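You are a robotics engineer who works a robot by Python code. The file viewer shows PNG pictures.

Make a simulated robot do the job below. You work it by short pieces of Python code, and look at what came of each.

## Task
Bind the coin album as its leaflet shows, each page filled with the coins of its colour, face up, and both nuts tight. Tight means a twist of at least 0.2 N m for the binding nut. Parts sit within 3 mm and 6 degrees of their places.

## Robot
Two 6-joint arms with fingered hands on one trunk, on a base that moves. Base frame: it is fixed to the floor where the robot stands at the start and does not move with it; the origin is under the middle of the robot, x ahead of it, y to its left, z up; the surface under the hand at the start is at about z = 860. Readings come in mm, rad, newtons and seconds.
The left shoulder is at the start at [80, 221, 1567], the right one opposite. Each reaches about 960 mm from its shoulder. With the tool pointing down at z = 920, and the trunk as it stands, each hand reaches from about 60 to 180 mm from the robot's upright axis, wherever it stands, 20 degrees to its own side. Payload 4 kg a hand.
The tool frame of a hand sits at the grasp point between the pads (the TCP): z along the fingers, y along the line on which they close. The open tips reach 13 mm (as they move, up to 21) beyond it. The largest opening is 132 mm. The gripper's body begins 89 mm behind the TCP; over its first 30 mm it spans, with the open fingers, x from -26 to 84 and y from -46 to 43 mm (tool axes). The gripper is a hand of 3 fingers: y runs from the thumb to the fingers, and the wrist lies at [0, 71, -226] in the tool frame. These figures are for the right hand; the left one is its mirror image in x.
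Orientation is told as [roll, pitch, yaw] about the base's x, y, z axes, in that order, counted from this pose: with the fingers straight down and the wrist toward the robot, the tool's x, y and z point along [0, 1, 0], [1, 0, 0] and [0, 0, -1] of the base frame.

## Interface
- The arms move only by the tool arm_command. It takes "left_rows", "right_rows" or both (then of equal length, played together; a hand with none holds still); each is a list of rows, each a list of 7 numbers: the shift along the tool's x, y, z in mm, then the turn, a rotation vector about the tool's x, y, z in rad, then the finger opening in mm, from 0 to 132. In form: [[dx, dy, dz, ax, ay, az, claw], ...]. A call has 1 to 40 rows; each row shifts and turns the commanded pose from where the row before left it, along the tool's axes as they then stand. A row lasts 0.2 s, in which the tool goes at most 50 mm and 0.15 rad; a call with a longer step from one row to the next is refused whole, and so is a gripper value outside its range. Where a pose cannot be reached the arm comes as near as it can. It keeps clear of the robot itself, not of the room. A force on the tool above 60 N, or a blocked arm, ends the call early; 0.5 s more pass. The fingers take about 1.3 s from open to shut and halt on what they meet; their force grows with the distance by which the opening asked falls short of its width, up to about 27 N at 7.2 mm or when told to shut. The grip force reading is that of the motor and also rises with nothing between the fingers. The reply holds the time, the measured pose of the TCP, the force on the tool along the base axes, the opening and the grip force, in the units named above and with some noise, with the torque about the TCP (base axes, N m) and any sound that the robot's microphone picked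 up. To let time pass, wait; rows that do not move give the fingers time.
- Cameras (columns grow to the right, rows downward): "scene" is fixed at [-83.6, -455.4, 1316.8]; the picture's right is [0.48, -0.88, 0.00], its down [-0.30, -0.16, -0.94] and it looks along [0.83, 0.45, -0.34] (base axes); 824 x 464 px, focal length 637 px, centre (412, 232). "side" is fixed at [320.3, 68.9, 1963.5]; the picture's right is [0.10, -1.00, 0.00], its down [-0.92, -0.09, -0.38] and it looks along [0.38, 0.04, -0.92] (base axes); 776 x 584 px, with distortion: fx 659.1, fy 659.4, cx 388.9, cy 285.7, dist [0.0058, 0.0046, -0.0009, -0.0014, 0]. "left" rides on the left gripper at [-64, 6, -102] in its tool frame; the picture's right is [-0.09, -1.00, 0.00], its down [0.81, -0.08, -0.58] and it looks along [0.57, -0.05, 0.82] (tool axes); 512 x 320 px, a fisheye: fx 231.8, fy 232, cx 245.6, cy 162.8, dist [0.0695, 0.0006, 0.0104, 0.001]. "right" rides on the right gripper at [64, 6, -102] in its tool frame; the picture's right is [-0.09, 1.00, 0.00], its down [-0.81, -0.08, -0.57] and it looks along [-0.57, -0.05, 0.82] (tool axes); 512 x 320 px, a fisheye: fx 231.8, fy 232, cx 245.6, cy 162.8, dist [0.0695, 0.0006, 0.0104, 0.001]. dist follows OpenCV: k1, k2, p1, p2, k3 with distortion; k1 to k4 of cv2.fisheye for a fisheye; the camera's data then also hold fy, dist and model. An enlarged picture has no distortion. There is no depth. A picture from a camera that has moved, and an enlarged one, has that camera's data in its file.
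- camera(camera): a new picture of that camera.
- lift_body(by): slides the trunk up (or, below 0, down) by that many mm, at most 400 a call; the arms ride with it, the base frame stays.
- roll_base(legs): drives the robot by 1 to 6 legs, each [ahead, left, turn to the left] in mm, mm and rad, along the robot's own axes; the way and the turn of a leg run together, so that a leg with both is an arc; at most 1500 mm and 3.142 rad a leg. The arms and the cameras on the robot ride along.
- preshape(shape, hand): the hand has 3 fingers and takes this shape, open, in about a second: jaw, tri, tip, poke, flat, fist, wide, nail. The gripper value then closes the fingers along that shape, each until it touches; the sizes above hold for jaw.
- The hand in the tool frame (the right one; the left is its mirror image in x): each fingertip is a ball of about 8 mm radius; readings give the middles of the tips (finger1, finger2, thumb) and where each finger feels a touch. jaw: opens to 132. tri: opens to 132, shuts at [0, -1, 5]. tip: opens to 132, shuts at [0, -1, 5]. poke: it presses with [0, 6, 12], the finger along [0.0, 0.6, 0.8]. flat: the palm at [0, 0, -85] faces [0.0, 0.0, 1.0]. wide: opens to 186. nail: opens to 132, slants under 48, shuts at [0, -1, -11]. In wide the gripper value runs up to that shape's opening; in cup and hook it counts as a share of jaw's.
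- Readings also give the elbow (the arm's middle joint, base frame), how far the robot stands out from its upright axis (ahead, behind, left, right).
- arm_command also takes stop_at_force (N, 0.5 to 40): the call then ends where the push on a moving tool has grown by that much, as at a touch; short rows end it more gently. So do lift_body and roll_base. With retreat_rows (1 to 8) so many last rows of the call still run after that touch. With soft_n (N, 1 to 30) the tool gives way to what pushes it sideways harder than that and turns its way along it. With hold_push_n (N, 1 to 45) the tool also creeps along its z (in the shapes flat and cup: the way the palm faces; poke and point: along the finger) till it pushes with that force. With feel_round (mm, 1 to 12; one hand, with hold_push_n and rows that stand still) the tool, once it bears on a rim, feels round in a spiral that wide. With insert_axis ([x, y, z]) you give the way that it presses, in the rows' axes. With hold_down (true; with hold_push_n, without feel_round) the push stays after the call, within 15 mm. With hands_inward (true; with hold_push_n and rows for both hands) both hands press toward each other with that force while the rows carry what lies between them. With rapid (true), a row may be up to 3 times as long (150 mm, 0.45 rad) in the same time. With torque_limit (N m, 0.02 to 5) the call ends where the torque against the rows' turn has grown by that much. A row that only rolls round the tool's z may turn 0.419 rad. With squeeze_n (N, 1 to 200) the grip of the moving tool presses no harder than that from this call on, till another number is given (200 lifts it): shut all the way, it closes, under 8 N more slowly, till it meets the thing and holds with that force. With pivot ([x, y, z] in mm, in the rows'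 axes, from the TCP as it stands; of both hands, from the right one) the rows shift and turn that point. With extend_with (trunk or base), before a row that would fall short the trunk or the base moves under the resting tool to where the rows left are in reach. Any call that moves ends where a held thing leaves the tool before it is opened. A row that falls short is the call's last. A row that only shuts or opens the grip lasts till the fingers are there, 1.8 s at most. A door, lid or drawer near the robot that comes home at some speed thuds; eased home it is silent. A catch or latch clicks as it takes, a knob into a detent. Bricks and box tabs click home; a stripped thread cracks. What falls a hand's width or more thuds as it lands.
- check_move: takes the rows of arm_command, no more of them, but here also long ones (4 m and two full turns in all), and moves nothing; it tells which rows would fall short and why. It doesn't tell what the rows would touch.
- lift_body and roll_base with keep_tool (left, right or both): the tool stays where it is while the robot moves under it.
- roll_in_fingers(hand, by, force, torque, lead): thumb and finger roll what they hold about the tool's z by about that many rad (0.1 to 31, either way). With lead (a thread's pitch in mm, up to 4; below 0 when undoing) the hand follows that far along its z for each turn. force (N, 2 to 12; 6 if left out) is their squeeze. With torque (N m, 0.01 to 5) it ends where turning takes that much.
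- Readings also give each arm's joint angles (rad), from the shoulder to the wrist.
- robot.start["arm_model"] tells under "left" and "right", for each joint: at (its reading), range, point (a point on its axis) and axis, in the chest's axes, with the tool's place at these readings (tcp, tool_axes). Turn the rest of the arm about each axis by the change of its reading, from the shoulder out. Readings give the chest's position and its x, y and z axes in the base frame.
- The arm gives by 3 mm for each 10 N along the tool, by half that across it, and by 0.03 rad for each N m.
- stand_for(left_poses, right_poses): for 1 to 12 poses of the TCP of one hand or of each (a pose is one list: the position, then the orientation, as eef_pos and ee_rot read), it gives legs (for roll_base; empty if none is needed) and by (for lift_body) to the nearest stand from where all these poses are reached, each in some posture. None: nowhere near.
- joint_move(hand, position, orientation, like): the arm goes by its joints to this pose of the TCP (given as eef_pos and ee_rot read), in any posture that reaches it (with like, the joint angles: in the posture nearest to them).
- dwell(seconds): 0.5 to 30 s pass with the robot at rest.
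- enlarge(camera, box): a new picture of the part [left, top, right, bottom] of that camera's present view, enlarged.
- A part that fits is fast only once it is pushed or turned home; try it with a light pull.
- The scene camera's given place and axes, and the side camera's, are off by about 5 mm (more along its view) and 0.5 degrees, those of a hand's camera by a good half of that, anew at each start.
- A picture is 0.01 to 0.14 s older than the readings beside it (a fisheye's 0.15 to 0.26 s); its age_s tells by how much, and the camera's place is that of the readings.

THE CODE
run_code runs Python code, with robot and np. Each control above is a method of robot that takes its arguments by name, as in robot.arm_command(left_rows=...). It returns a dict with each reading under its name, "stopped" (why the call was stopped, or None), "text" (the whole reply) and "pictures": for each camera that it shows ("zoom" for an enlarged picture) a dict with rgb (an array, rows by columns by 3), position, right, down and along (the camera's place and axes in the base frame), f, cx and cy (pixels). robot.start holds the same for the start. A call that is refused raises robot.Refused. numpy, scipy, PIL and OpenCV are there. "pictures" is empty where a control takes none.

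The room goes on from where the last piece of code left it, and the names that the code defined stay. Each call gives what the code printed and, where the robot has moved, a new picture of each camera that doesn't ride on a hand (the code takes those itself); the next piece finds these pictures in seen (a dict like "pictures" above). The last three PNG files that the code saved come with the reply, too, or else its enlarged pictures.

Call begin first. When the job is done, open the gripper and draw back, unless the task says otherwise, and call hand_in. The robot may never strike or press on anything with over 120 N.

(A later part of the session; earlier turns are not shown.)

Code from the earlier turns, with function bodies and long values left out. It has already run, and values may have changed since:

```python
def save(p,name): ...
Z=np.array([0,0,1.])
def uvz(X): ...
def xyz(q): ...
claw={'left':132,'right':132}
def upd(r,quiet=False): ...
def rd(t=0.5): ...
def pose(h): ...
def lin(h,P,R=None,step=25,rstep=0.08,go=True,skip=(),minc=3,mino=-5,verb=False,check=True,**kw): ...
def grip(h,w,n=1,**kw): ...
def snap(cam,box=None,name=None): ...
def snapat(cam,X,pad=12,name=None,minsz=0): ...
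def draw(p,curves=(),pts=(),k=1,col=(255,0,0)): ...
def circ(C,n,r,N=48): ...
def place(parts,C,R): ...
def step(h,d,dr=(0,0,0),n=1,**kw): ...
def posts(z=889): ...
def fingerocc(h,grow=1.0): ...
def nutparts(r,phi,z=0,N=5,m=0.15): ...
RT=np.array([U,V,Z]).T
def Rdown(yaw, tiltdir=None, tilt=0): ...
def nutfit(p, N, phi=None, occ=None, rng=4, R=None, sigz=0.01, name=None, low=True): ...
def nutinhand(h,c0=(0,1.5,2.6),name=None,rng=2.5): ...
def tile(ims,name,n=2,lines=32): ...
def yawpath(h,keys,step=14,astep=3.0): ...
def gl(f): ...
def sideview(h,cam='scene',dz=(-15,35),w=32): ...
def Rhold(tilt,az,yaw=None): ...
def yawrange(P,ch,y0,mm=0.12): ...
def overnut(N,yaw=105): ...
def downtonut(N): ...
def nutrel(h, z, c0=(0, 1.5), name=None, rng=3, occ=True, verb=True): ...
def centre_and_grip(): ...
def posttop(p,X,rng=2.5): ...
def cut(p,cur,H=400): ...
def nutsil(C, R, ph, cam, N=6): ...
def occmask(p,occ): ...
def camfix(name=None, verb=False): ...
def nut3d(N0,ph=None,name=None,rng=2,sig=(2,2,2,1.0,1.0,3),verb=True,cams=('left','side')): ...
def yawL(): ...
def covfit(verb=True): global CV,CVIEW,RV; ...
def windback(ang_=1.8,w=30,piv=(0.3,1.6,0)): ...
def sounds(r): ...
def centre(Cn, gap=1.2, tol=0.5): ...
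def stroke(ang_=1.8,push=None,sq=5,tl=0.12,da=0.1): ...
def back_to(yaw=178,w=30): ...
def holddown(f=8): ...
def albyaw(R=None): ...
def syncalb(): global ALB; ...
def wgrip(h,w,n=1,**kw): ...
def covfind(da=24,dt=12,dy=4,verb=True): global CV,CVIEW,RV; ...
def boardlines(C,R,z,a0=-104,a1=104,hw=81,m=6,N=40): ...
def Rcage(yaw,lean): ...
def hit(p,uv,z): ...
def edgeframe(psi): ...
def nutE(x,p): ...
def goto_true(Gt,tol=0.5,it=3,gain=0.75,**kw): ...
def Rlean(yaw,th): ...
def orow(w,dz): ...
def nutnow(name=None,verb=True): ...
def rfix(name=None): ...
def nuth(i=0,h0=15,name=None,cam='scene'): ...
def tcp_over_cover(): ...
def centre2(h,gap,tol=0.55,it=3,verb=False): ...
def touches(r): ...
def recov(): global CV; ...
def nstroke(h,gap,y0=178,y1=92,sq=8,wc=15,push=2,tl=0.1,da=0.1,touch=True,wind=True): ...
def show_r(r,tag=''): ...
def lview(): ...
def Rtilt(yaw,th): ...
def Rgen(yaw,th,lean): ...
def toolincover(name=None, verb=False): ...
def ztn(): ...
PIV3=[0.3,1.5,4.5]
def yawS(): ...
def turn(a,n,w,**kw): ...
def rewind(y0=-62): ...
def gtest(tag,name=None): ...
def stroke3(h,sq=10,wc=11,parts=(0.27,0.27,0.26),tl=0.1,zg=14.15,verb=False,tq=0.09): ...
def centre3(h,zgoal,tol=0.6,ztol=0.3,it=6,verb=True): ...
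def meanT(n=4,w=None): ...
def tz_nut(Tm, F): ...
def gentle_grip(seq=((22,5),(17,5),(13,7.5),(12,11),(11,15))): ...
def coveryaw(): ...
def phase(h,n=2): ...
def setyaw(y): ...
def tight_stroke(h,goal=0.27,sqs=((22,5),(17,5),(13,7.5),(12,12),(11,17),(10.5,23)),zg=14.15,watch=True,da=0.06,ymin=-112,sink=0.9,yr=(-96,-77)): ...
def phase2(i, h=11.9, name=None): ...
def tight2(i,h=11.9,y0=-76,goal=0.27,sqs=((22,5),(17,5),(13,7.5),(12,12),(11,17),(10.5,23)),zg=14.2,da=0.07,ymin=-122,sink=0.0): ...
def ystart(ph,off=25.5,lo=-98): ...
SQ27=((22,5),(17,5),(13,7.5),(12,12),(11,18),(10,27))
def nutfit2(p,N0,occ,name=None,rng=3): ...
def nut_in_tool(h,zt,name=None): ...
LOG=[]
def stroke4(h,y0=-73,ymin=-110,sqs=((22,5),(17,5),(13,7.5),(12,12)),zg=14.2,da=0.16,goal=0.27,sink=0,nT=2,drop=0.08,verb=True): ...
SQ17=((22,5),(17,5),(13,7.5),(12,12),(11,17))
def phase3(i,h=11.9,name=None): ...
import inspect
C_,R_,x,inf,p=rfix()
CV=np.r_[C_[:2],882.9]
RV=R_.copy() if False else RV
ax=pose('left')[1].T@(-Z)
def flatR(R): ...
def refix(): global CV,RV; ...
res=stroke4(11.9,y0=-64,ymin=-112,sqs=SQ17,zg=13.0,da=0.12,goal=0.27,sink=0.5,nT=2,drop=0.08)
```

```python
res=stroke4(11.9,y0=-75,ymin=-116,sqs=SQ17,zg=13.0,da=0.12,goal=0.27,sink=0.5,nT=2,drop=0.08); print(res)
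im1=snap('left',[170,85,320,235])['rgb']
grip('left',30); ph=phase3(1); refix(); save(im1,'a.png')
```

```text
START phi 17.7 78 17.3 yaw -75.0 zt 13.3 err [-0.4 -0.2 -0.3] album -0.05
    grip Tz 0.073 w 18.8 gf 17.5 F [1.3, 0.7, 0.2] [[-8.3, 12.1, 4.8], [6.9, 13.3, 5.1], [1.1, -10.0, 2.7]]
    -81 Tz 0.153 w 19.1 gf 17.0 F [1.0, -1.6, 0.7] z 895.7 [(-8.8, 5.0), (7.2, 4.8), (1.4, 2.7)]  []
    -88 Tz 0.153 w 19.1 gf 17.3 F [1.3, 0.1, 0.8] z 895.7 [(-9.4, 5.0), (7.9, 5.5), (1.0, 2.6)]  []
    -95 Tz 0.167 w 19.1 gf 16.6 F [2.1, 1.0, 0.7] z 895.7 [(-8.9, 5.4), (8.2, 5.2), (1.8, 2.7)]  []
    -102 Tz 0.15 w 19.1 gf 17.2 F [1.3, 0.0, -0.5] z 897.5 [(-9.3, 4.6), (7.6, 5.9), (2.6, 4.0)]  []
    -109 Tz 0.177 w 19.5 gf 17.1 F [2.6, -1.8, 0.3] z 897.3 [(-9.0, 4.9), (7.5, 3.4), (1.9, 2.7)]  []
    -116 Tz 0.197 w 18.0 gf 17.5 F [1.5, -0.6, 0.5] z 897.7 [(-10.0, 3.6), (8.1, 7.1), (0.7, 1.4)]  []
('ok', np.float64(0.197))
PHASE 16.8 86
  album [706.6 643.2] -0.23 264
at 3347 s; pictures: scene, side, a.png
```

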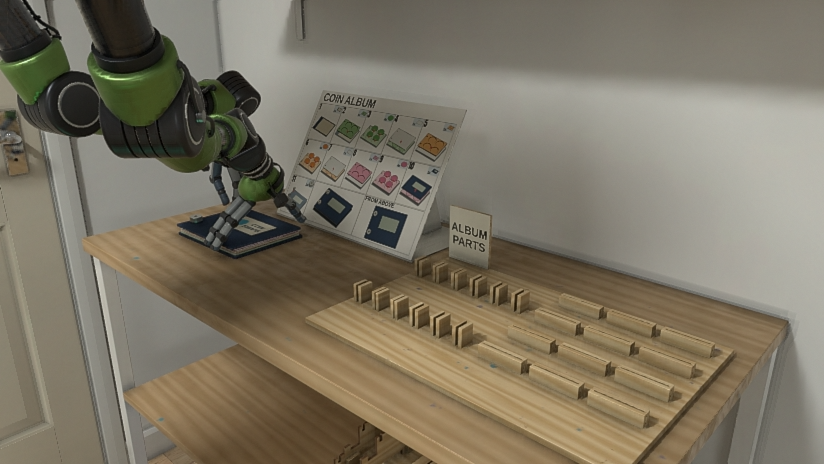

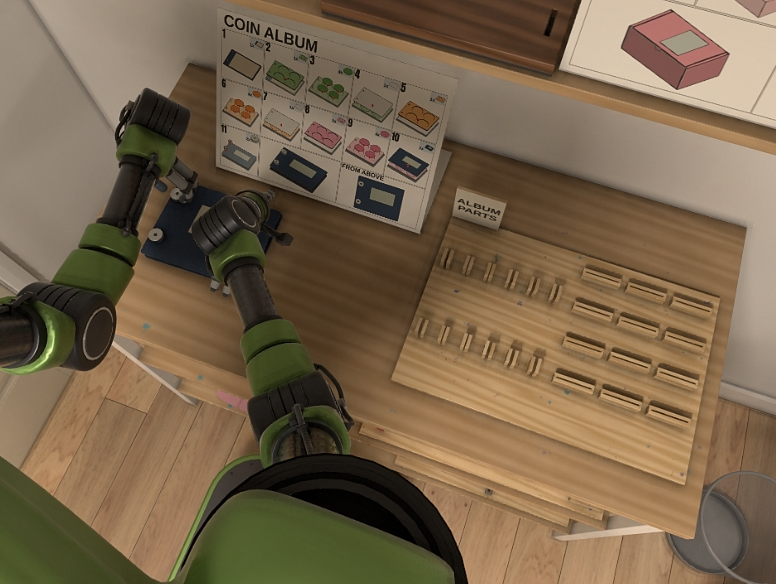

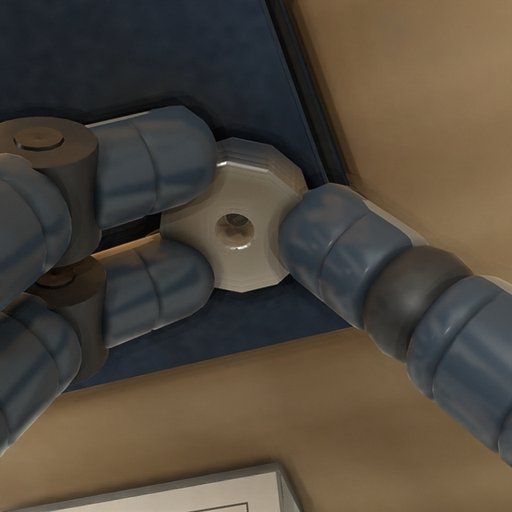

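```python
def turnz(a,n,w,dz=0,**kw):
    R=pose('left')[1]; ax=R.T@(-Z); d=R.T@Z*dz/n
    r=upd(robot.arm_command(left_rows=[[*map(float,d),*map(float,ax*a/n),w]]*n,pivot=PIV3,**kw)); claw['left']=w; return r
def stroke5(y0,ymin,th,sqs,zg,zrun,da=0.12,goal=0.27,nT=2,drop=0.08,h=11.9,ysink=-72,zmin=None):
    grip('left',30); step('left',Z*max(0,17.0-ztn()),n=1); rd()
    lin('left',pose('left')[0],Rtilt(y0,th),minc=3,mino=10); rd()
    _,ph,inl=nut_in_tool(h,ztn()); zt,e,ph2=centre3(h,zg,tol=0.6,ztol=0.3,it=12,verb=False)
    print('START phi',round(ph,1),inl,round(ph2,1),'yaw',round(yawS(),1),'zt',round(zt,2),'z',pose('left')[0][2].round(1),'err',uvz(e).round(1)); ys=yawS()
    for wc,sq in sqs:
        r=upd(robot.arm_command(left_rows=[[0,0,0,0,0,0,wc]]*2,squeeze_n=sq)); claw['left']=wc
        if wc<20 and r['left_width']<15: show_r(r,'soft at %s'%sq); return 'soft',0
    Tm,r=meanT(3); print('    grip Tz',Tm[2].round(3),'w',r['left_width'],'gf',r['left_gripper_force'],'F',r['left_contact_force'],'z',r['left_eef_pos'][2],r.get('left_touch')); best=0; s=None; rec=[]; cum=0
    while yawS()-np.degrees(da)>ymin-1.5:
        tgt=zrun if (yawS()-np.degrees(da)<ysink and yawS()-np.degrees(da)>-112) else zg
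        dz=float(np.clip(0.6*(tgt-ztn()),-0.7,0.7)); dz=float(np.clip(cum+dz,-2.0,1.5)-cum); cum+=dz
        r=turnz(da,max(2,int(round(da/0.045))),claw['left'],dz,torque_limit=0.3); Tm,r2=meanT(nT); tz=(nT*Tm[2]+r['left_wrist_torque'][2])/(nT+1); best=max(best,tz); rec.append((yawS(),tz))
        print('   ',round(yawS()),'Tz',round(tz,3),'w',r2['left_width'],'gf',r2['left_gripper_force'],'F',r2['left_contact_force'],'z',r2['left_eef_pos'][2],[x and (x[0],x[2]) for x in (r2.get('left_touch') or [])],(r['stopped'] or '')[:100],sounds(r)[:-1])
        if r['stopped']: s='stopped'
        elif r2['left_width']<14.5: s='soft'
        elif r2['left_contact_force'][2]>6.5: s='riding'
        elif tz>goal: s='tight'
        elif tz<best-drop: s='slip'
        if s: break
    LOG.append((ph,ys,rec)); return s or 'ok',round(float(best),3)
SQ21=((22,5),(17,5),(13,7.5),(12,12),(11,17),(10.5,21))
SQ23=((22,5),(17,5),(13,7.5),(12,12),(11,17),(10.5,23))
res=stroke5(-65,-116,2.0,SQ21,zg=13.2,zrun=12.4); print(res)
im1=snap('left',[170,85,320,235])['rgb']
grip('left',30); ph=phase3(1); refix(); save(im1,'a.png')
```

```text
START phi 16.6 85 16.9 yaw -65.2 zt 13.5 z 897.8 err [-0.4 -0.2 -0.3]
    grip Tz 0.093 w 19.4 gf 21.0 F [0.0, 0.0, -0.6] z 897.4 [[-8.9, 10.4, 4.4], [8.7, 12.8, 5.4], [0.9, -10.0, 3.2]]
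    -72 Tz 0.183 w 19.6 gf 20.9 F [1.3, 0.6, 0.8] z 897.5 [(-9.0, 3.4), (8.7, 5.2), (2.6, 3.4)]  []
    -78 Tz 0.197 w 19.7 gf 21.2 F [-1.3, -0.5, 0.5] z 898.4 [(-8.8, 4.5), (9.1, 5.2), (1.8, 2.8)]  []
    -86 Tz 0.063 w 19.6 gf 21.1 F [-1.5, 0.8, -0.2] z 898.1 [(-6.9, 3.0), (10.4, 4.9), (1.7, 3.2)]  []
('slip', 0.197)
PHASE 28.7 68
  album [707.6 643.6] -0.81 265
at 3368 s; pictures: scene, side, a.png
```

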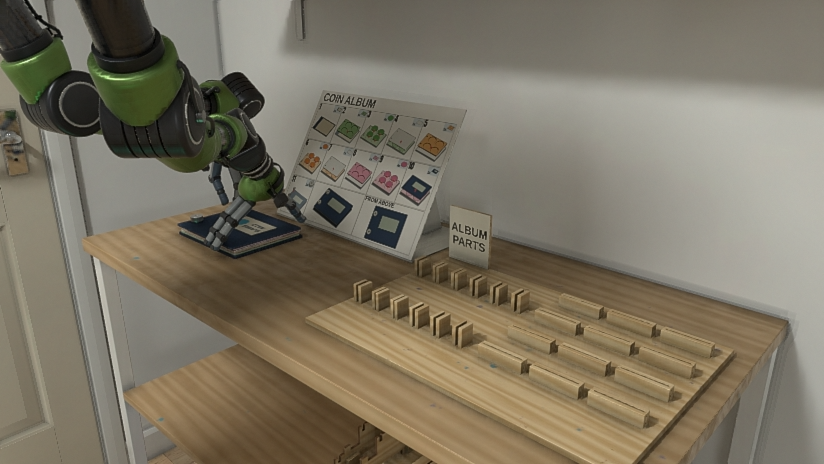

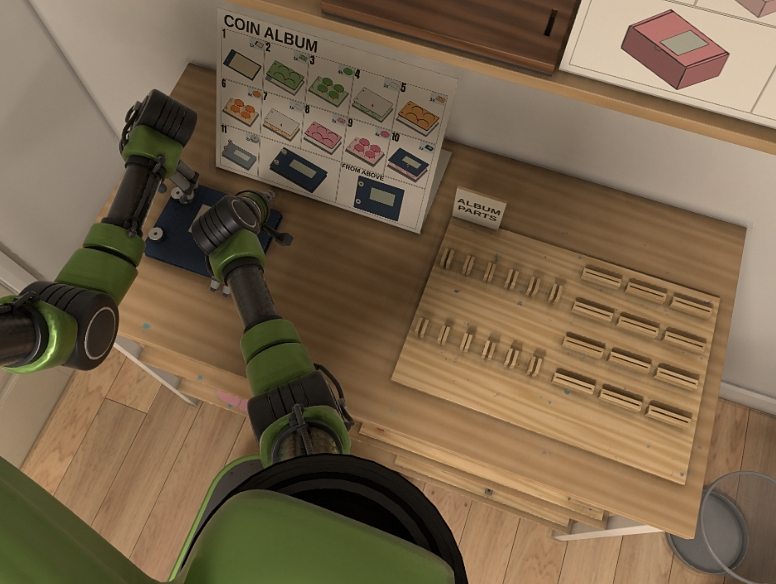

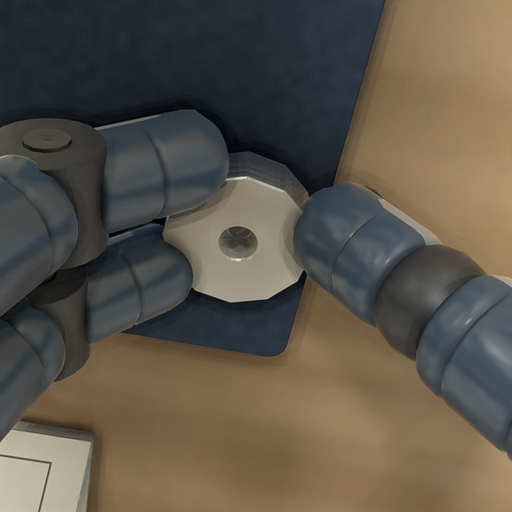

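```python
for k in range(3):
    _,ph,inl=nut_in_tool(11.9,ztn(),'a.png'); print(round(ph,1),inl)
```

```text
28.7 68
28.7 68
28.7 68
at 3368 s; pictures: a.png
```

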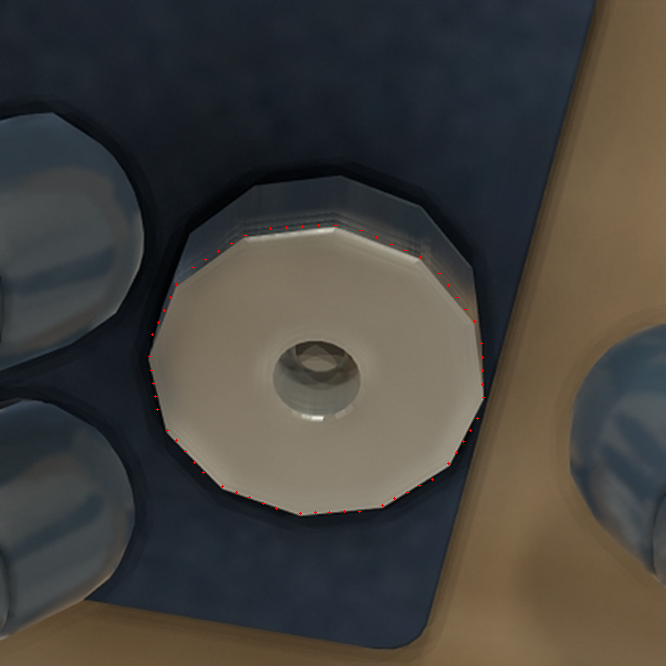

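```python
res=stroke5(-77,-116,3.5,SQ23,zg=13.0,zrun=12.3,drop=0.15); print(res)
im1=snap('left',[170,85,320,235])['rgb']
grip('left',30); ph=phase3(1); refix(); save(im1,'a.png')
```

```text
START phi 27.8 60 3.4 yaw -77.0 zt 13.1 z 897.4 err [ 0.2  0.2 -0.1]
    grip Tz 0.077 w 18.5 gf 22.9 F [-0.5, 0.0, 0.3] z 896.4 [[-8.8, 10.0, 4.0], [8.6, 13.1, 4.7], [1.6, -9.4, 2.4]]
    -84 Tz 0.113 w 18.3 gf 22.5 F [-0.3, -0.5, 0.0] z 896.6 [(-7.9, 3.9), (10.2, 5.7), (1.7, 3.0)]  []
    -90 Tz 0.133 w 18.3 gf 23.1 F [0.5, -0.9, 0.3] z 896.7 [(-7.0, 3.2), (9.5, 6.3), (2.1, 3.0)]  []
    -97 Tz 0.197 w 17.7 gf 22.9 F [0.4, -0.9, 0.1] z 897.1 [(-6.9, 2.9), (8.6, 4.4), (2.8, 2.7)]  []
    -104 Tz 0.213 w 17.6 gf 22.8 F [1.3, 0.0, 0.4] z 897.0 [(-5.7, 2.7), (8.9, 5.2), (2.2, 3.7)]  []
    -111 Tz 0.243 w 17.5 gf 23.4 F [1.1, 0.7, 0.7] z 897.0 [(-6.0, 2.2), (9.2, 5.1), (3.4, 3.5)]  []
('ok', 0.243)
PHASE 17.3 94
  album [708.9 643. ] -2.36 269
at 3393 s; pictures: scene, side, a.png
```

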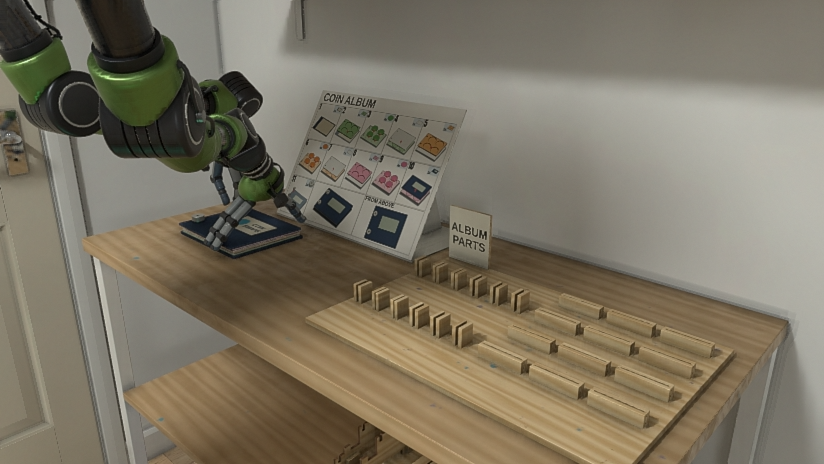

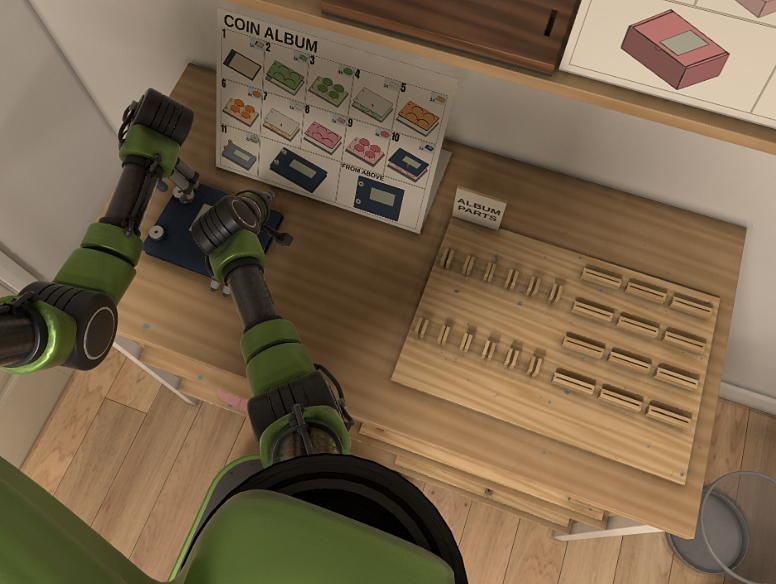

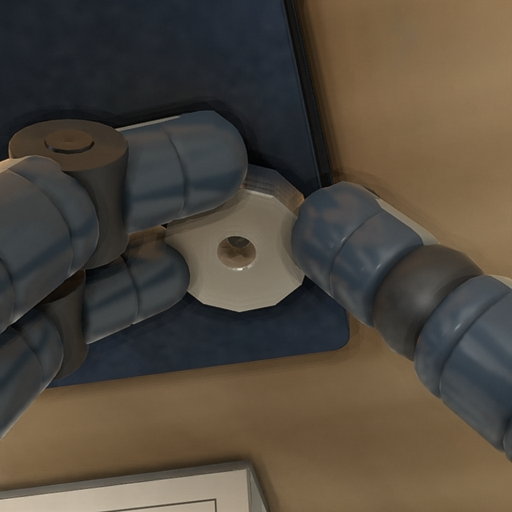

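```python
SQ26=((22,5),(17,5),(13,7.5),(12,12),(11,17),(10.5,21),(10,26))
res=stroke5(-95,-128,3.5,SQ26,zg=12.6,zrun=12.2,da=0.1,goal=0.30,drop=0.15); print(res)
im1=snap('left',[170,85,320,235])['rgb']
grip('left',30); ph=phase3(1); refix(); save(im1,'a.png')
```

```text
START phi 16.6 105 17.2 yaw -95.0 zt 12.7 z 897.0 err [-0.6  0.3 -0.1]
    grip Tz 0.12 w 19.8 gf 26.1 F [2.1, 0.6, 0.5] z 896.5 [[-8.6, 11.0, 3.5], [8.2, 12.1, 4.4], [1.0, -10.3, 2.9]]
    -100 Tz 0.24 w 19.8 gf 25.9 F [2.0, -0.3, 0.1] z 896.5 [(-9.9, 3.9), (9.1, 3.8), (1.1, 3.0)]  []
    -106 Tz 0.167 w 19.8 gf 26.4 F [2.2, 0.9, 0.6] z 896.5 [(-9.2, 3.7), (9.7, 4.0), (0.6, 3.1)]  []
    -112 Tz 0.1 w 19.4 gf 26.1 F [-2.1, 1.5, 1.4] z 895.9 [(-7.2, 2.7), (9.1, 4.2), (0.2, 2.7)]  []
    -118 Tz -0.047 w 16.3 gf 22.1 F [2.0, 1.4, 0.4] z 896.0 [(-8.3, 7.0), (10.6, 3.6), (0.0, 1.2)]  []
('slip', 0.24)
PHASE 18.2 94
  album [709. 642.] -2.58 267
at 3417 s; pictures: scene, side, a.png
```

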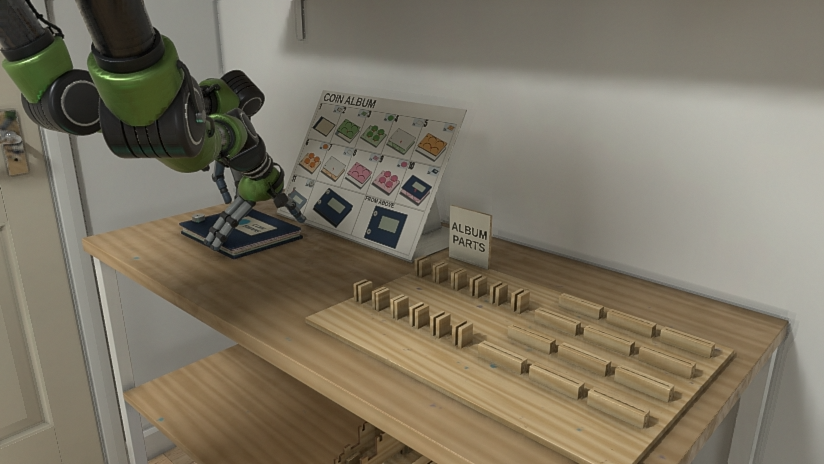

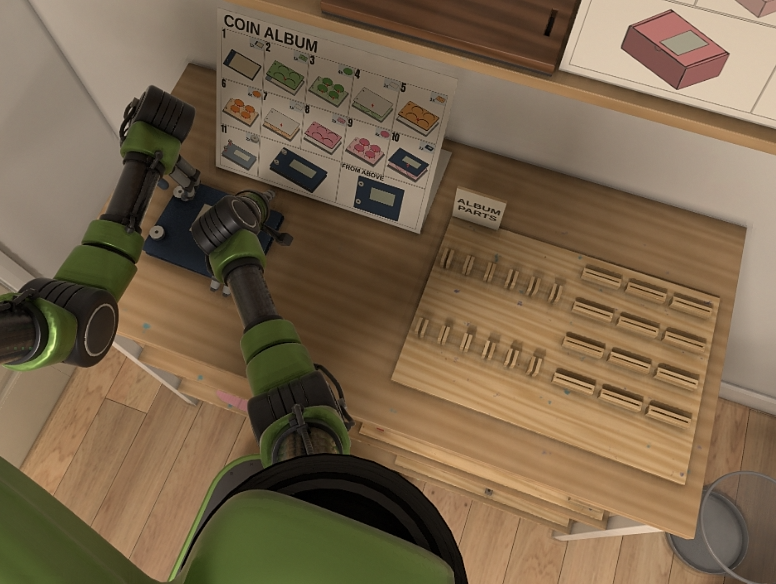

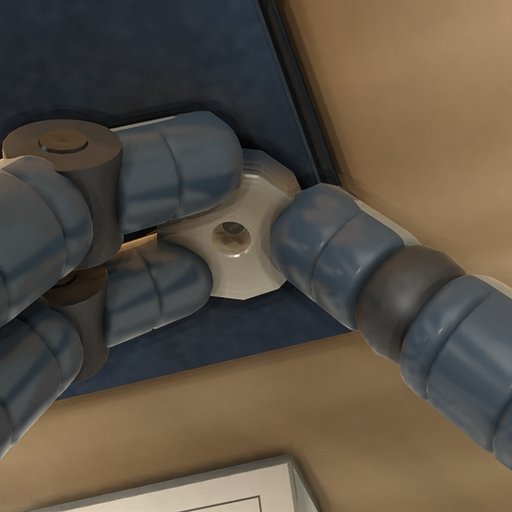

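```python
res=stroke5(-85,-124,2.7,SQ26,zg=12.9,zrun=12.5,da=0.1,goal=0.31,drop=0.10); print(res)
im1=snap('left',[170,85,320,235])['rgb']
grip('left',30); ph=phase3(1); refix(); save(im1,'a.png')
```

```text
START phi 17.4 89 16.8 yaw -85.1 zt 13.0 z 897.3 err [ 0.5 -0.1 -0.1]
    grip Tz 0.01 w 17.2 gf 18.2 F [0.2, -0.2, 0.7] z 897.2 [[-7.4, 11.3, 4.4], [6.9, 13.8, 4.5], [-0.7, -9.4, 3.3]]
    -90 Tz 0.2 w 17.8 gf 25.5 F [0.2, -0.4, 0.2] z 896.8 [(-8.4, 5.2), (7.7, 5.4), (1.1, 3.3)]  []
    -96 Tz 0.22 w 17.9 gf 25.6 F [2.5, -0.7, 1.0] z 896.6 [(-7.7, 4.2), (7.8, 5.2), (1.4, 3.2)]  []
    -102 Tz 0.25 w 17.9 gf 25.8 F [2.1, 0.5, -0.1] z 896.7 [(-8.7, 4.1), (8.7, 4.9), (1.1, 2.6)]  []
    -107 Tz 0.27 w 17.9 gf 25.9 F [0.5, 0.6, -1.4] z 896.8 [(-7.6, 4.0), (7.7, 5.0), (1.7, 3.6)]  []
    -113 Tz 0.277 w 17.9 gf 26.4 F [0.4, -1.5, 0.2] z 896.9 [(-9.1, 4.8), (8.4, 5.5), (0.9, 3.0)]  []
    -119 Tz 0.127 w 13.5 gf 12.9 F [1.4, -0.2, 6.4] z 901.7 [(-7.6, 12.9), (10.3, 9.8), (1.8, 9.7)]  []
('soft', 0.277)
PHASE 16.0 83
  album [705.2 645.2] -4.82 265
at 3452 s; pictures: scene, side, a.png
```

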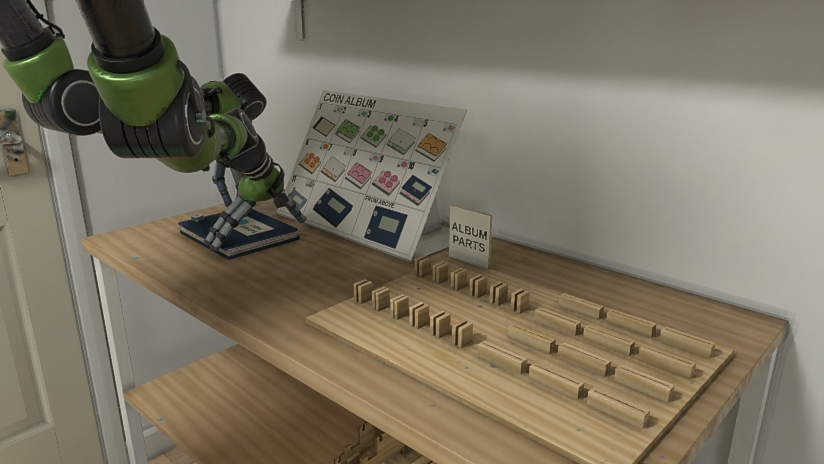

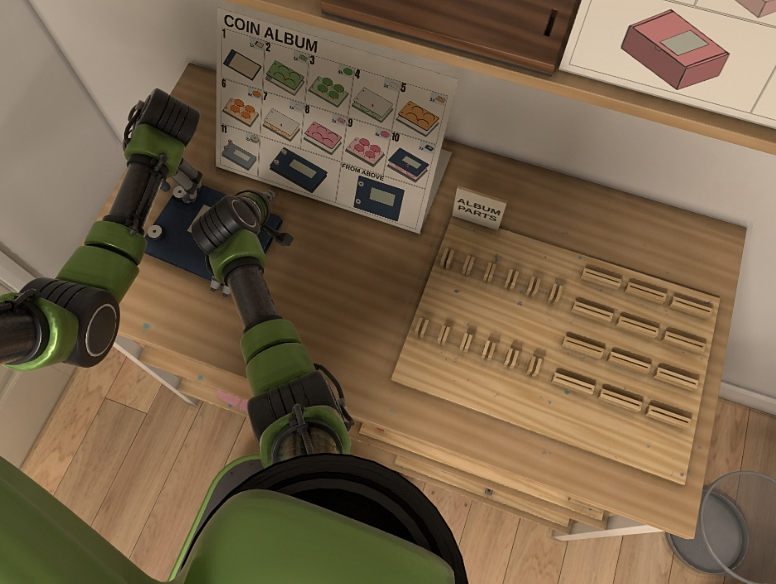

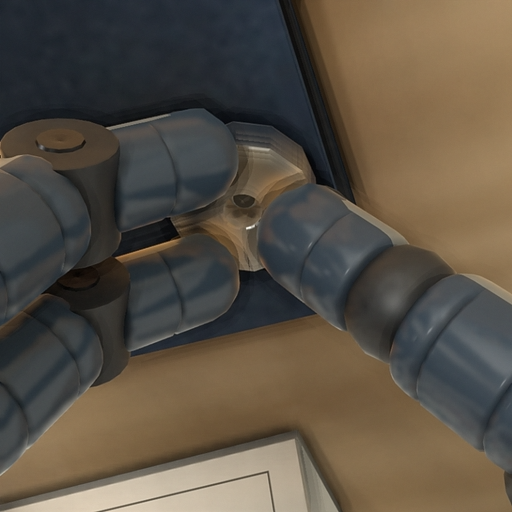

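```python
r=step('right',Z*15,n=3); rd(); refix()
step('left',Z*8,n=2); rd()
r=lin('left',posts(897.9)[0]+xyz([0,2,14]),Rtilt(-90,2.7),minc=3,mino=10); rd()
print(uvz(pose('left')[0]),yawS())
zt,e,ph=centre3(11.9,22,tol=0.8,ztol=1.5,it=5)
_,ph,inl=nut_in_tool(11.9,ztn(),'a.png'); print('near phase',ph,inl)
```

```text
album [704.5 644.3] -4.85 314
[667.96 736.2  912.6 ] -89.74913559575748
   zt 28.3 err [ 0.5  2.2 -6.3] phi 9 105
   zt 22.2 err [-0.7  0.8 -0.2] phi 7 86
   zt 22.4 err [-0.  -0.2 -0.4] phi 8 92
near phase 7.630288907682319 94
at 3459 s; pictures: scene, side, a.png
```

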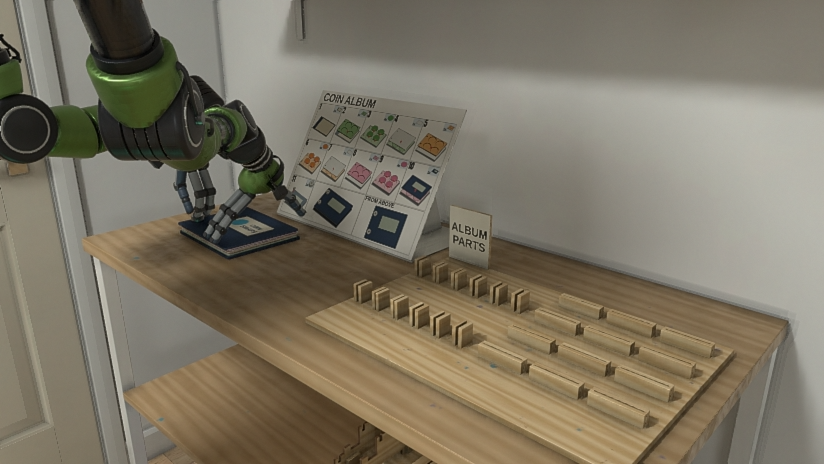

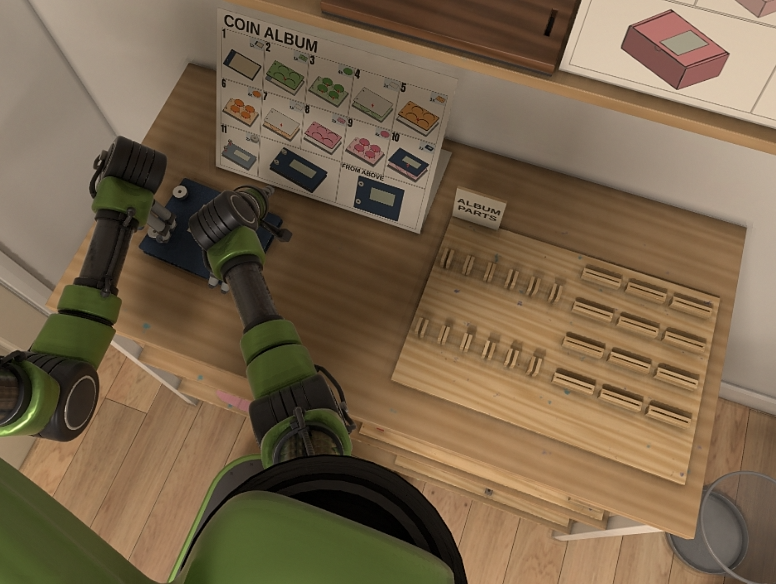

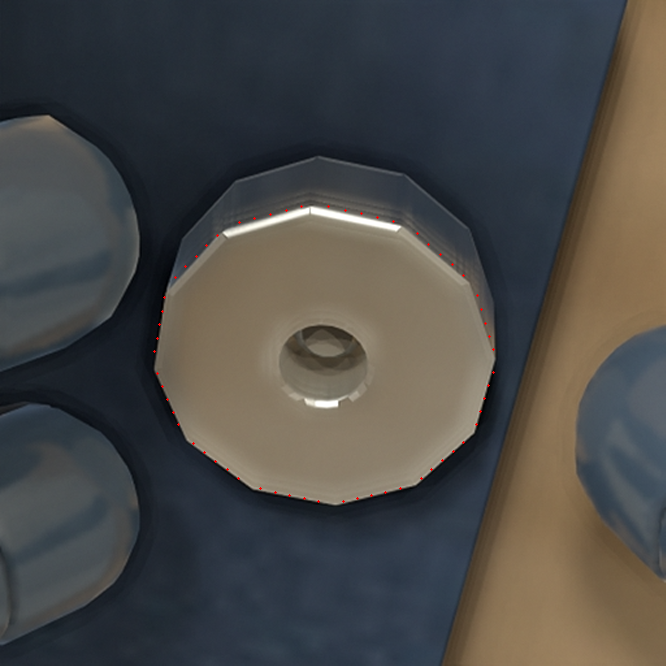

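```python
res=stroke5(-68,-114,2.3,SQ26,zg=14.5,zrun=13.7,da=0.1,goal=0.30,drop=0.10,ysink=-73); print(res)
im1=snap('left',[170,85,320,235])['rgb']
grip('left',30); ph=phase3(0); refix(); save(im1,'a.png')
```

```text
Traceback (most recent call last):
  File "code295", line 1, in <module>
    res=stroke5(-68,-114,2.3,SQ26,zg=14.5,zrun=13.7,da=0.1,goal=0.30,drop=0.10,ysink=-73); print(res)
  File "code289", line 6, in stroke5
    lin('left',pose('left')[0],Rtilt(y0,th),minc=3,mino=10); rd()
    ~~~^^^^^^^^^^^^^^^^^^^^^^^^^^^^^^^^^^^^^^^^^^^^^^^^^^^^
AssertionError: {'room': (2.7, 'posts', 6), 'other': (33.6, (24, 3)), 'body': 102.2, 'margin': 0.23, 'minJ6': 1.58}
at 3460 s; pictures: scene, side
```

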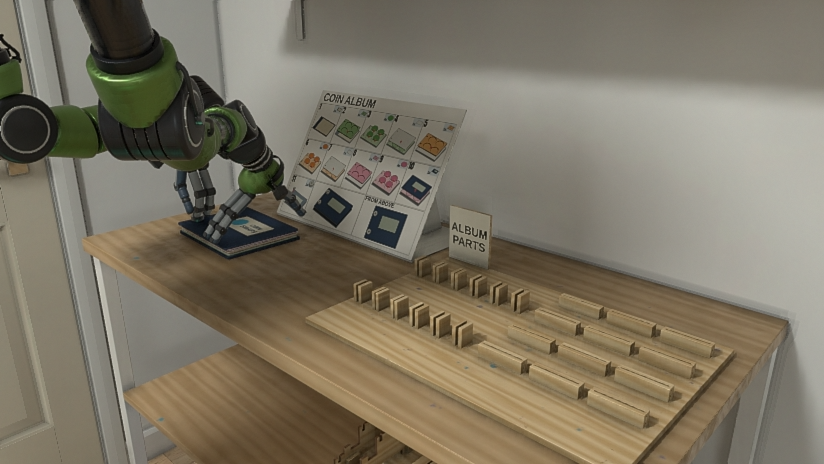

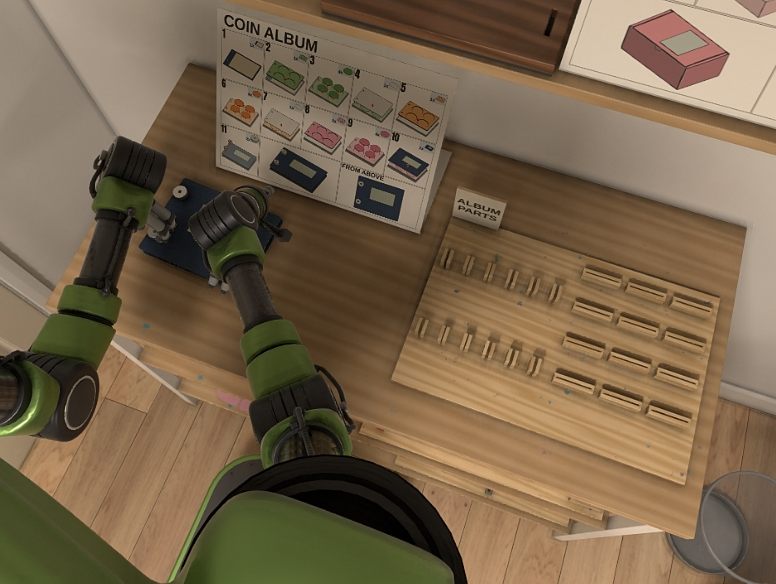

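```python
step('left',Z*3,n=1); rd()
res=stroke5(-68,-114,2.3,SQ26,zg=14.5,zrun=13.7,da=0.1,goal=0.30,drop=0.10,ysink=-73); print(res)
im1=snap('left',[170,85,320,235])['rgb']
grip('left',30); ph=phase3(0); refix(); save(im1,'a.png')
```

```text
START phi 7.2 90 9.2 yaw -68.3 zt 14.3 z 898.6 err [0.3 0.3 0.2]
    grip Tz 0.09 w 19.4 gf 26.0 F [0.1, 1.8, -0.7] z 898.0 [[-8.4, 11.4, 4.5], [7.6, 14.7, 4.9], [1.2, -9.0, 3.2]]
    -74 Tz 0.127 w 19.4 gf 26.2 F [2.0, 0.7, -0.3] z 897.9 [(-9.5, 3.6), (7.7, 4.8), (1.1, 2.7)]  []
    -79 Tz 0.137 w 19.4 gf 26.5 F [2.6, 1.3, 0.0] z 897.9 [(-9.1, 4.7), (8.4, 4.8), (1.0, 3.4)]  []
    -85 Tz 0.137 w 19.4 gf 26.3 F [1.5, 0.9, 0.7] z 899.6 [(-8.8, 3.5), (7.7, 5.5), (1.2, 3.4)]  []
    -91 Tz 0.13 w 19.0 gf 26.0 F [0.9, -0.4, 0.2] z 899.5 [(-8.8, 3.9), (8.7, 4.8), (0.5, 3.1)]  []
    -97 Tz 0.14 w 19.0 gf 25.8 F [0.7, 0.7, 1.3] z 899.1 [(-9.4, 4.4), (8.5, 4.5), (0.6, 3.2)]  []
    -102 Tz 0.147 w 18.7 gf 25.6 F [1.1, 0.8, 3.1] z 899.1 [(-8.7, 4.2), (8.4, 3.8), (0.9, 2.5)]  []
    -108 Tz 0.183 w 18.8 gf 25.6 F [1.7, -0.4, 2.6] z 898.9 [(-9.6, 4.0), (8.1, 4.0), (0.8, 3.3)]  []
    -114 Tz 0.213 w 18.8 gf 25.4 F [-0.1, 0.5, 2.4] z 898.9 [(-7.4, 4.9), (10.1, 4.0), (1.8, 2.9)]  []
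('ok', 0.213)
PHASE 2.5 85
  album [704.4 644.2] -4.84 312
at 3496 s; pictures: scene, side, a.png
```

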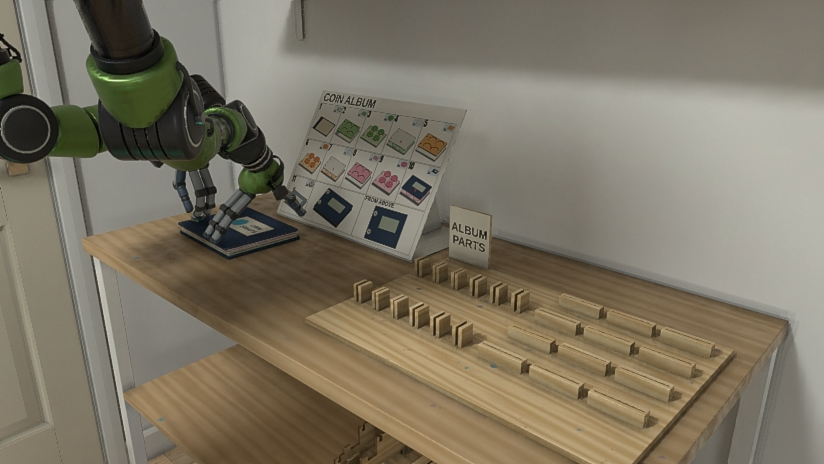

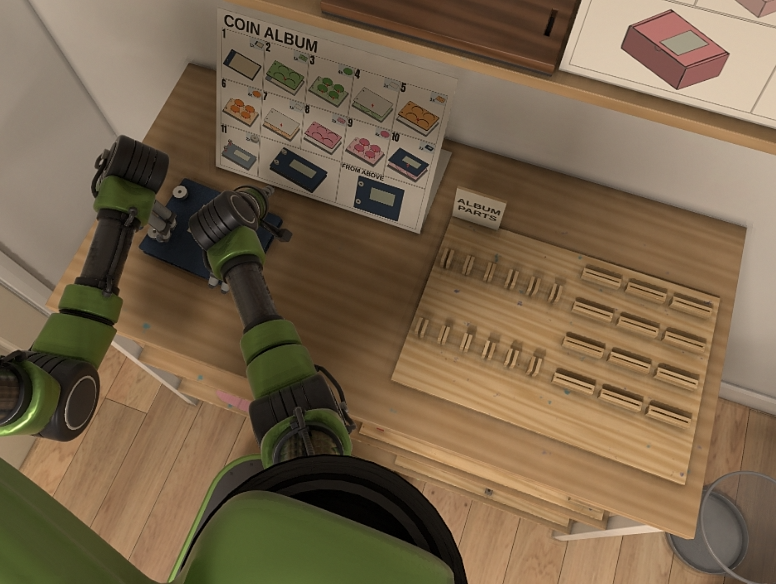

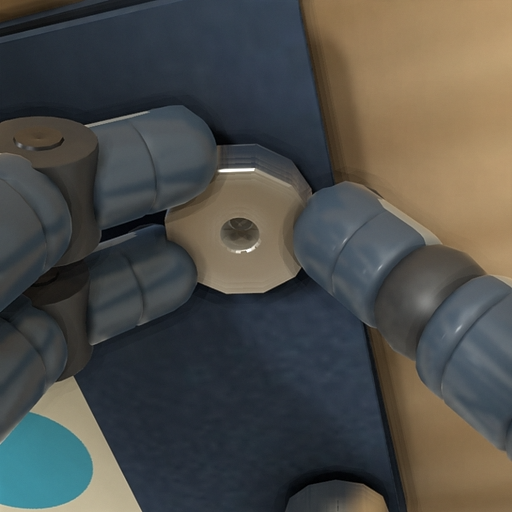

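```python
step('left',Z*2,n=1); rd()
res=stroke5(-101,-124,2.3,SQ26,zg=14.5,zrun=14.3,da=0.08,goal=0.30,drop=0.10,ysink=-73); print(res)
im1=snap('left',[170,85,320,235])['rgb']
grip('left',30); ph=phase3(0); refix(); save(im1,'a.png')
for l in LOG: print(round(l[0],1),round(l[1],1),[(round(a),round(float(b),2)) for a,b in l[2]])
```

```text
START phi 29.4 89 6.8 yaw -101.0 zt 13.5 z 897.8 err [-0.6  0.2  1. ]
    grip Tz 0.023 w 18.2 gf 18.1 F [-0.7, 0.6, 0.5] z 897.9 [[-7.7, 11.5, 4.5], [7.9, 13.0, 4.3], [0.1, -9.7, 3.1]]
    -106 Tz 0.117 w 17.3 gf 26.2 F [1.4, -1.8, 6.0] z 903.3 [(-8.0, 10.8), (6.6, 11.8), (2.2, 9.9)]  []
    -110 Tz 0.29 w 17.6 gf 26.3 F [1.9, -0.9, 7.6] z 903.0 [(-7.2, 9.5), (6.9, 11.1), (1.0, 9.8)]  []
('riding', 0.29)
PHASE 1.3 91
  album [704.  644.6] -5.04 312
28.5 -73.4 [(-82, 0.04), (-92, 0.02), (-101, 0.02), (-110, 0.02)]
23.2 -72.9 [(-82, 0.03), (-91, 0.02), (-101, 0.02), (-110, 0.02)]
26.5 -73.2 [(-82, 0.03), (-92, 0.02), (-101, 0.05), (-110, 0.03)]
18.3 -73.2 [(-82, 0.05), (-91, 0.03), (-101, 0.06), (-110, 0.07)]
14.1 -73.2 [(-81, 0.07), (-88, 0.09), (-95, 0.06), (-103, 0.08), (-110, 0.0)]
1.6 -74.2 [(-81, 0.11), (-89, 0.1), (-96, 0.12), (-104, 0.1)]
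1.9 -74.3 [(-82, 0.0), (-89, 0.08), (-96, 0.12), (-104, 0.11)]
23.4 -74.3 [(-81, 0.1), (-89, 0.04), (-96, 0.08), (-104, 0.02)]
17.7 -75.0 [(-81, 0.15), (-88, 0.15), (-95, 0.17), (-102, 0.15), (-109, 0.18), (-116, 0.2)]
16.6 -65.2 [(-72, 0.18), (-78, 0.2), (-86, 0.06)]
27.8 -77.0 [(-84, 0.11), (-90, 0.13), (-97, 0.2), (-104, 0.21), (-111, 0.24)]
16.6 -95.0 [(-100, 0.24), (-106, 0.17), (-112, 0.1), (-118, -0.05)]
17.4 -85.1 [(-90, 0.2), (-96, 0.22), (-102, 0.25), (-107, 0.27), (-113, 0.28), (-119, 0.13)]
7.2 -68.3 [(-74, 0.13), (-79, 0.14), (-85, 0.14), (-91, 0.13), (-97, 0.14), (-102, 0.15), (-108, 0.18), (-114, 0.21)]
29.4 -101.0 [(-106, 0.12), (-110, 0.29)]
at 3527 s; pictures: scene, side, a.png
```

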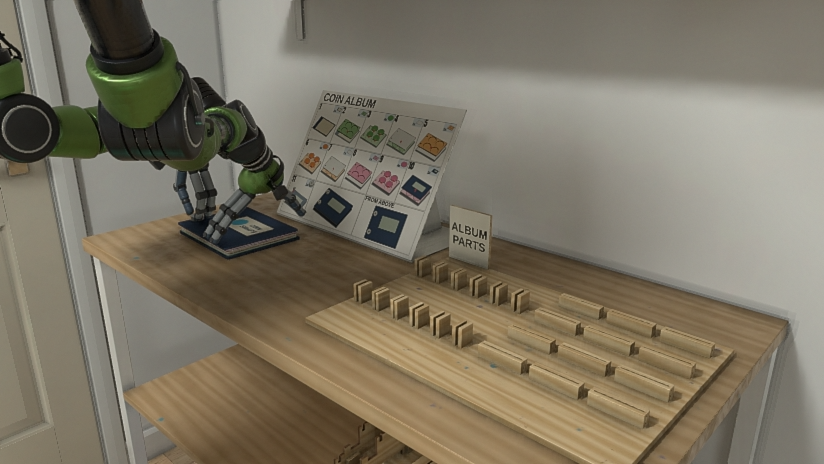

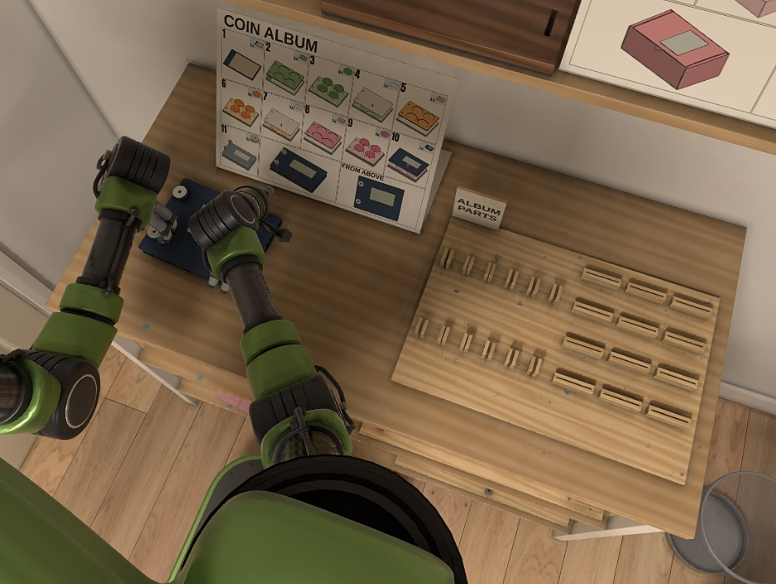

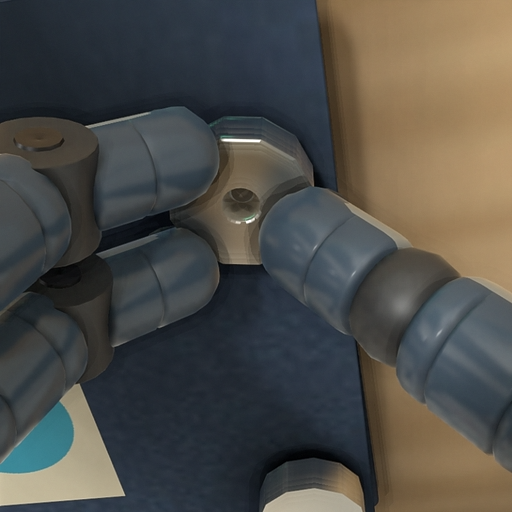

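```python
def phasefit(h=11.9,name=None):
    # nut angle with free height
    P,R=pose('left'); zt=ztn(); N0=P-Z*(zt-h)+R@np.array([0.3,2.2,0])*np.array([1,1,0])
    p=snapat('left',circ(N0,Z,24),1); occ=fingerocc('left',0.3); best=None
    N,ph,inf=nutfit2(p,N0,occ,None,rng=3.5); d=N-p['position']; d/=np.linalg.norm(d); out=[]
    for s in np.arange(-3,5.1,1):
        N2,ph2,inf2=nutfit(p,N+d*s,phi=ph,occ=occ,rng=0.5); out.append((inf2['inl']-40*inf2['med'],s,N2,ph2,inf2['inl'],inf2['med']))
    b=max(out,key=lambda o:o[0])
    if name: save(draw(p,[place(nutparts(13.0,b[3],z=0),b[2],RT)[0]],k=1.3),name)
    print('  phase',np.degrees(b[3]).round(1),'inl',b[4],'med',b[5],'top',uvz(b[2]).round(1)); return np.degrees(b[3]),b[2]
phasefit(name='a.png')
def topgrip(y0,zg=18.3,th=2.3,h=11.9,lad=((22,5,0),(17,5,2),(13,9,2),(11,16,1.5),(10,24,1))):
    grip('left',30); step('left',Z*max(0,25.0-ztn()),n=2); rd()
    lin('left',pose('left')[0],Rtilt(y0,th),minc=0,mino=10); rd()
    zt,e,ph2=centre3(h,zg,tol=0.6,ztol=0.4,it=8,verb=False); print('START yaw',round(yawS(),1),'z',pose('left')[0][2].round(1),uvz(e).round(1))
    for wc,sq,dn in lad:
        r=upd(robot.arm_command(left_rows=[[0,0,0,0,0,0,wc]]*2,squeeze_n=sq)); claw['left']=wc; show_r(r,'sq%s'%sq)
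        if dn: r=step('left',-Z*dn,n=2); show_r(r,'  dn')
    return r
r=topgrip(-80)
save(snap('left',[170,85,320,235]),'b.png')
```

```text
phase 0.3 inl 104 med 0.3 top [667.7 735.5 894.5]
START yaw -80.1 z 902.2 [-0.2 -0.5  0.4]
sq5 t 3534.8 w 21.4 gf 0.0 F [0.1, -0.1, 0.5] T [-0.01, -0.05, 0.02] z 902.1 None RF [0.7, 0.3, -0.7]  []
sq5 t 3536.2 w 19.1 gf 4.7 F [0.1, -1.8, 1.8] T [-0.06, 0.0, 0.03] z 903.3 [9.4, 8.6, 9.3] RF [0.5, -0.1, -0.7]  []
  dn t 3537.2 w 17.6 gf 1.5 F [-2.1, -0.5, 7.3] T [-0.05, 0.03, -0.04] z 903.3 [9.1, 9.8, 8.6] RF [-0.3, 0.5, 0.1]  []
sq9 t 3538.0 w 16.9 gf 5.1 F [-1.9, -0.8, 6.4] T [-0.05, 0.02, -0.04] z 903.2 [8.9, 9.0, 8.3] RF [0.8, 0.5, -0.1]  []
  dn t 3538.7 w 16.7 gf 4.9 F [-2.8, -1.2, 10.3] T [-0.06, 0.07, -0.05] z 903.1 [8.9, 9.5, 8.3] RF [-0.4, -0.3, -0.1]  []
sq16 t 3539.2 w 16.7 gf 5.0 F [-2.8, -0.2, 11.0] T [-0.06, 0.04, -0.03] z 903.1 [9.7, 9.1, 8.3] RF [0.2, 0.0, -0.2]  []
  dn t 3539.8 w 16.7 gf 5.2 F [-1.8, -0.7, 13.9] T [-0.08, 0.05, -0.05] z 902.9 [8.9, 8.6, 8.0] RF [0.5, 0.0, -0.2]  []
sq24 t 3540.3 w 16.8 gf 5.1 F [-3.5, -0.5, 12.8] T [-0.05, 0.08, -0.09] z 904.1 [8.6, 9.3, 8.3] RF [-0.6, -0.1, -0.5]  []
  dn t 3540.8 w 17.1 gf 4.9 F [-3.5, -0.1, 16.2] T [-0.05, 0.07, -0.06] z 903.9 [9.0, 7.9, 8.2] RF [-0.8, -0.5, 0.0]  []
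at 3541 s; pictures: scene, side, a.png, b.png
```

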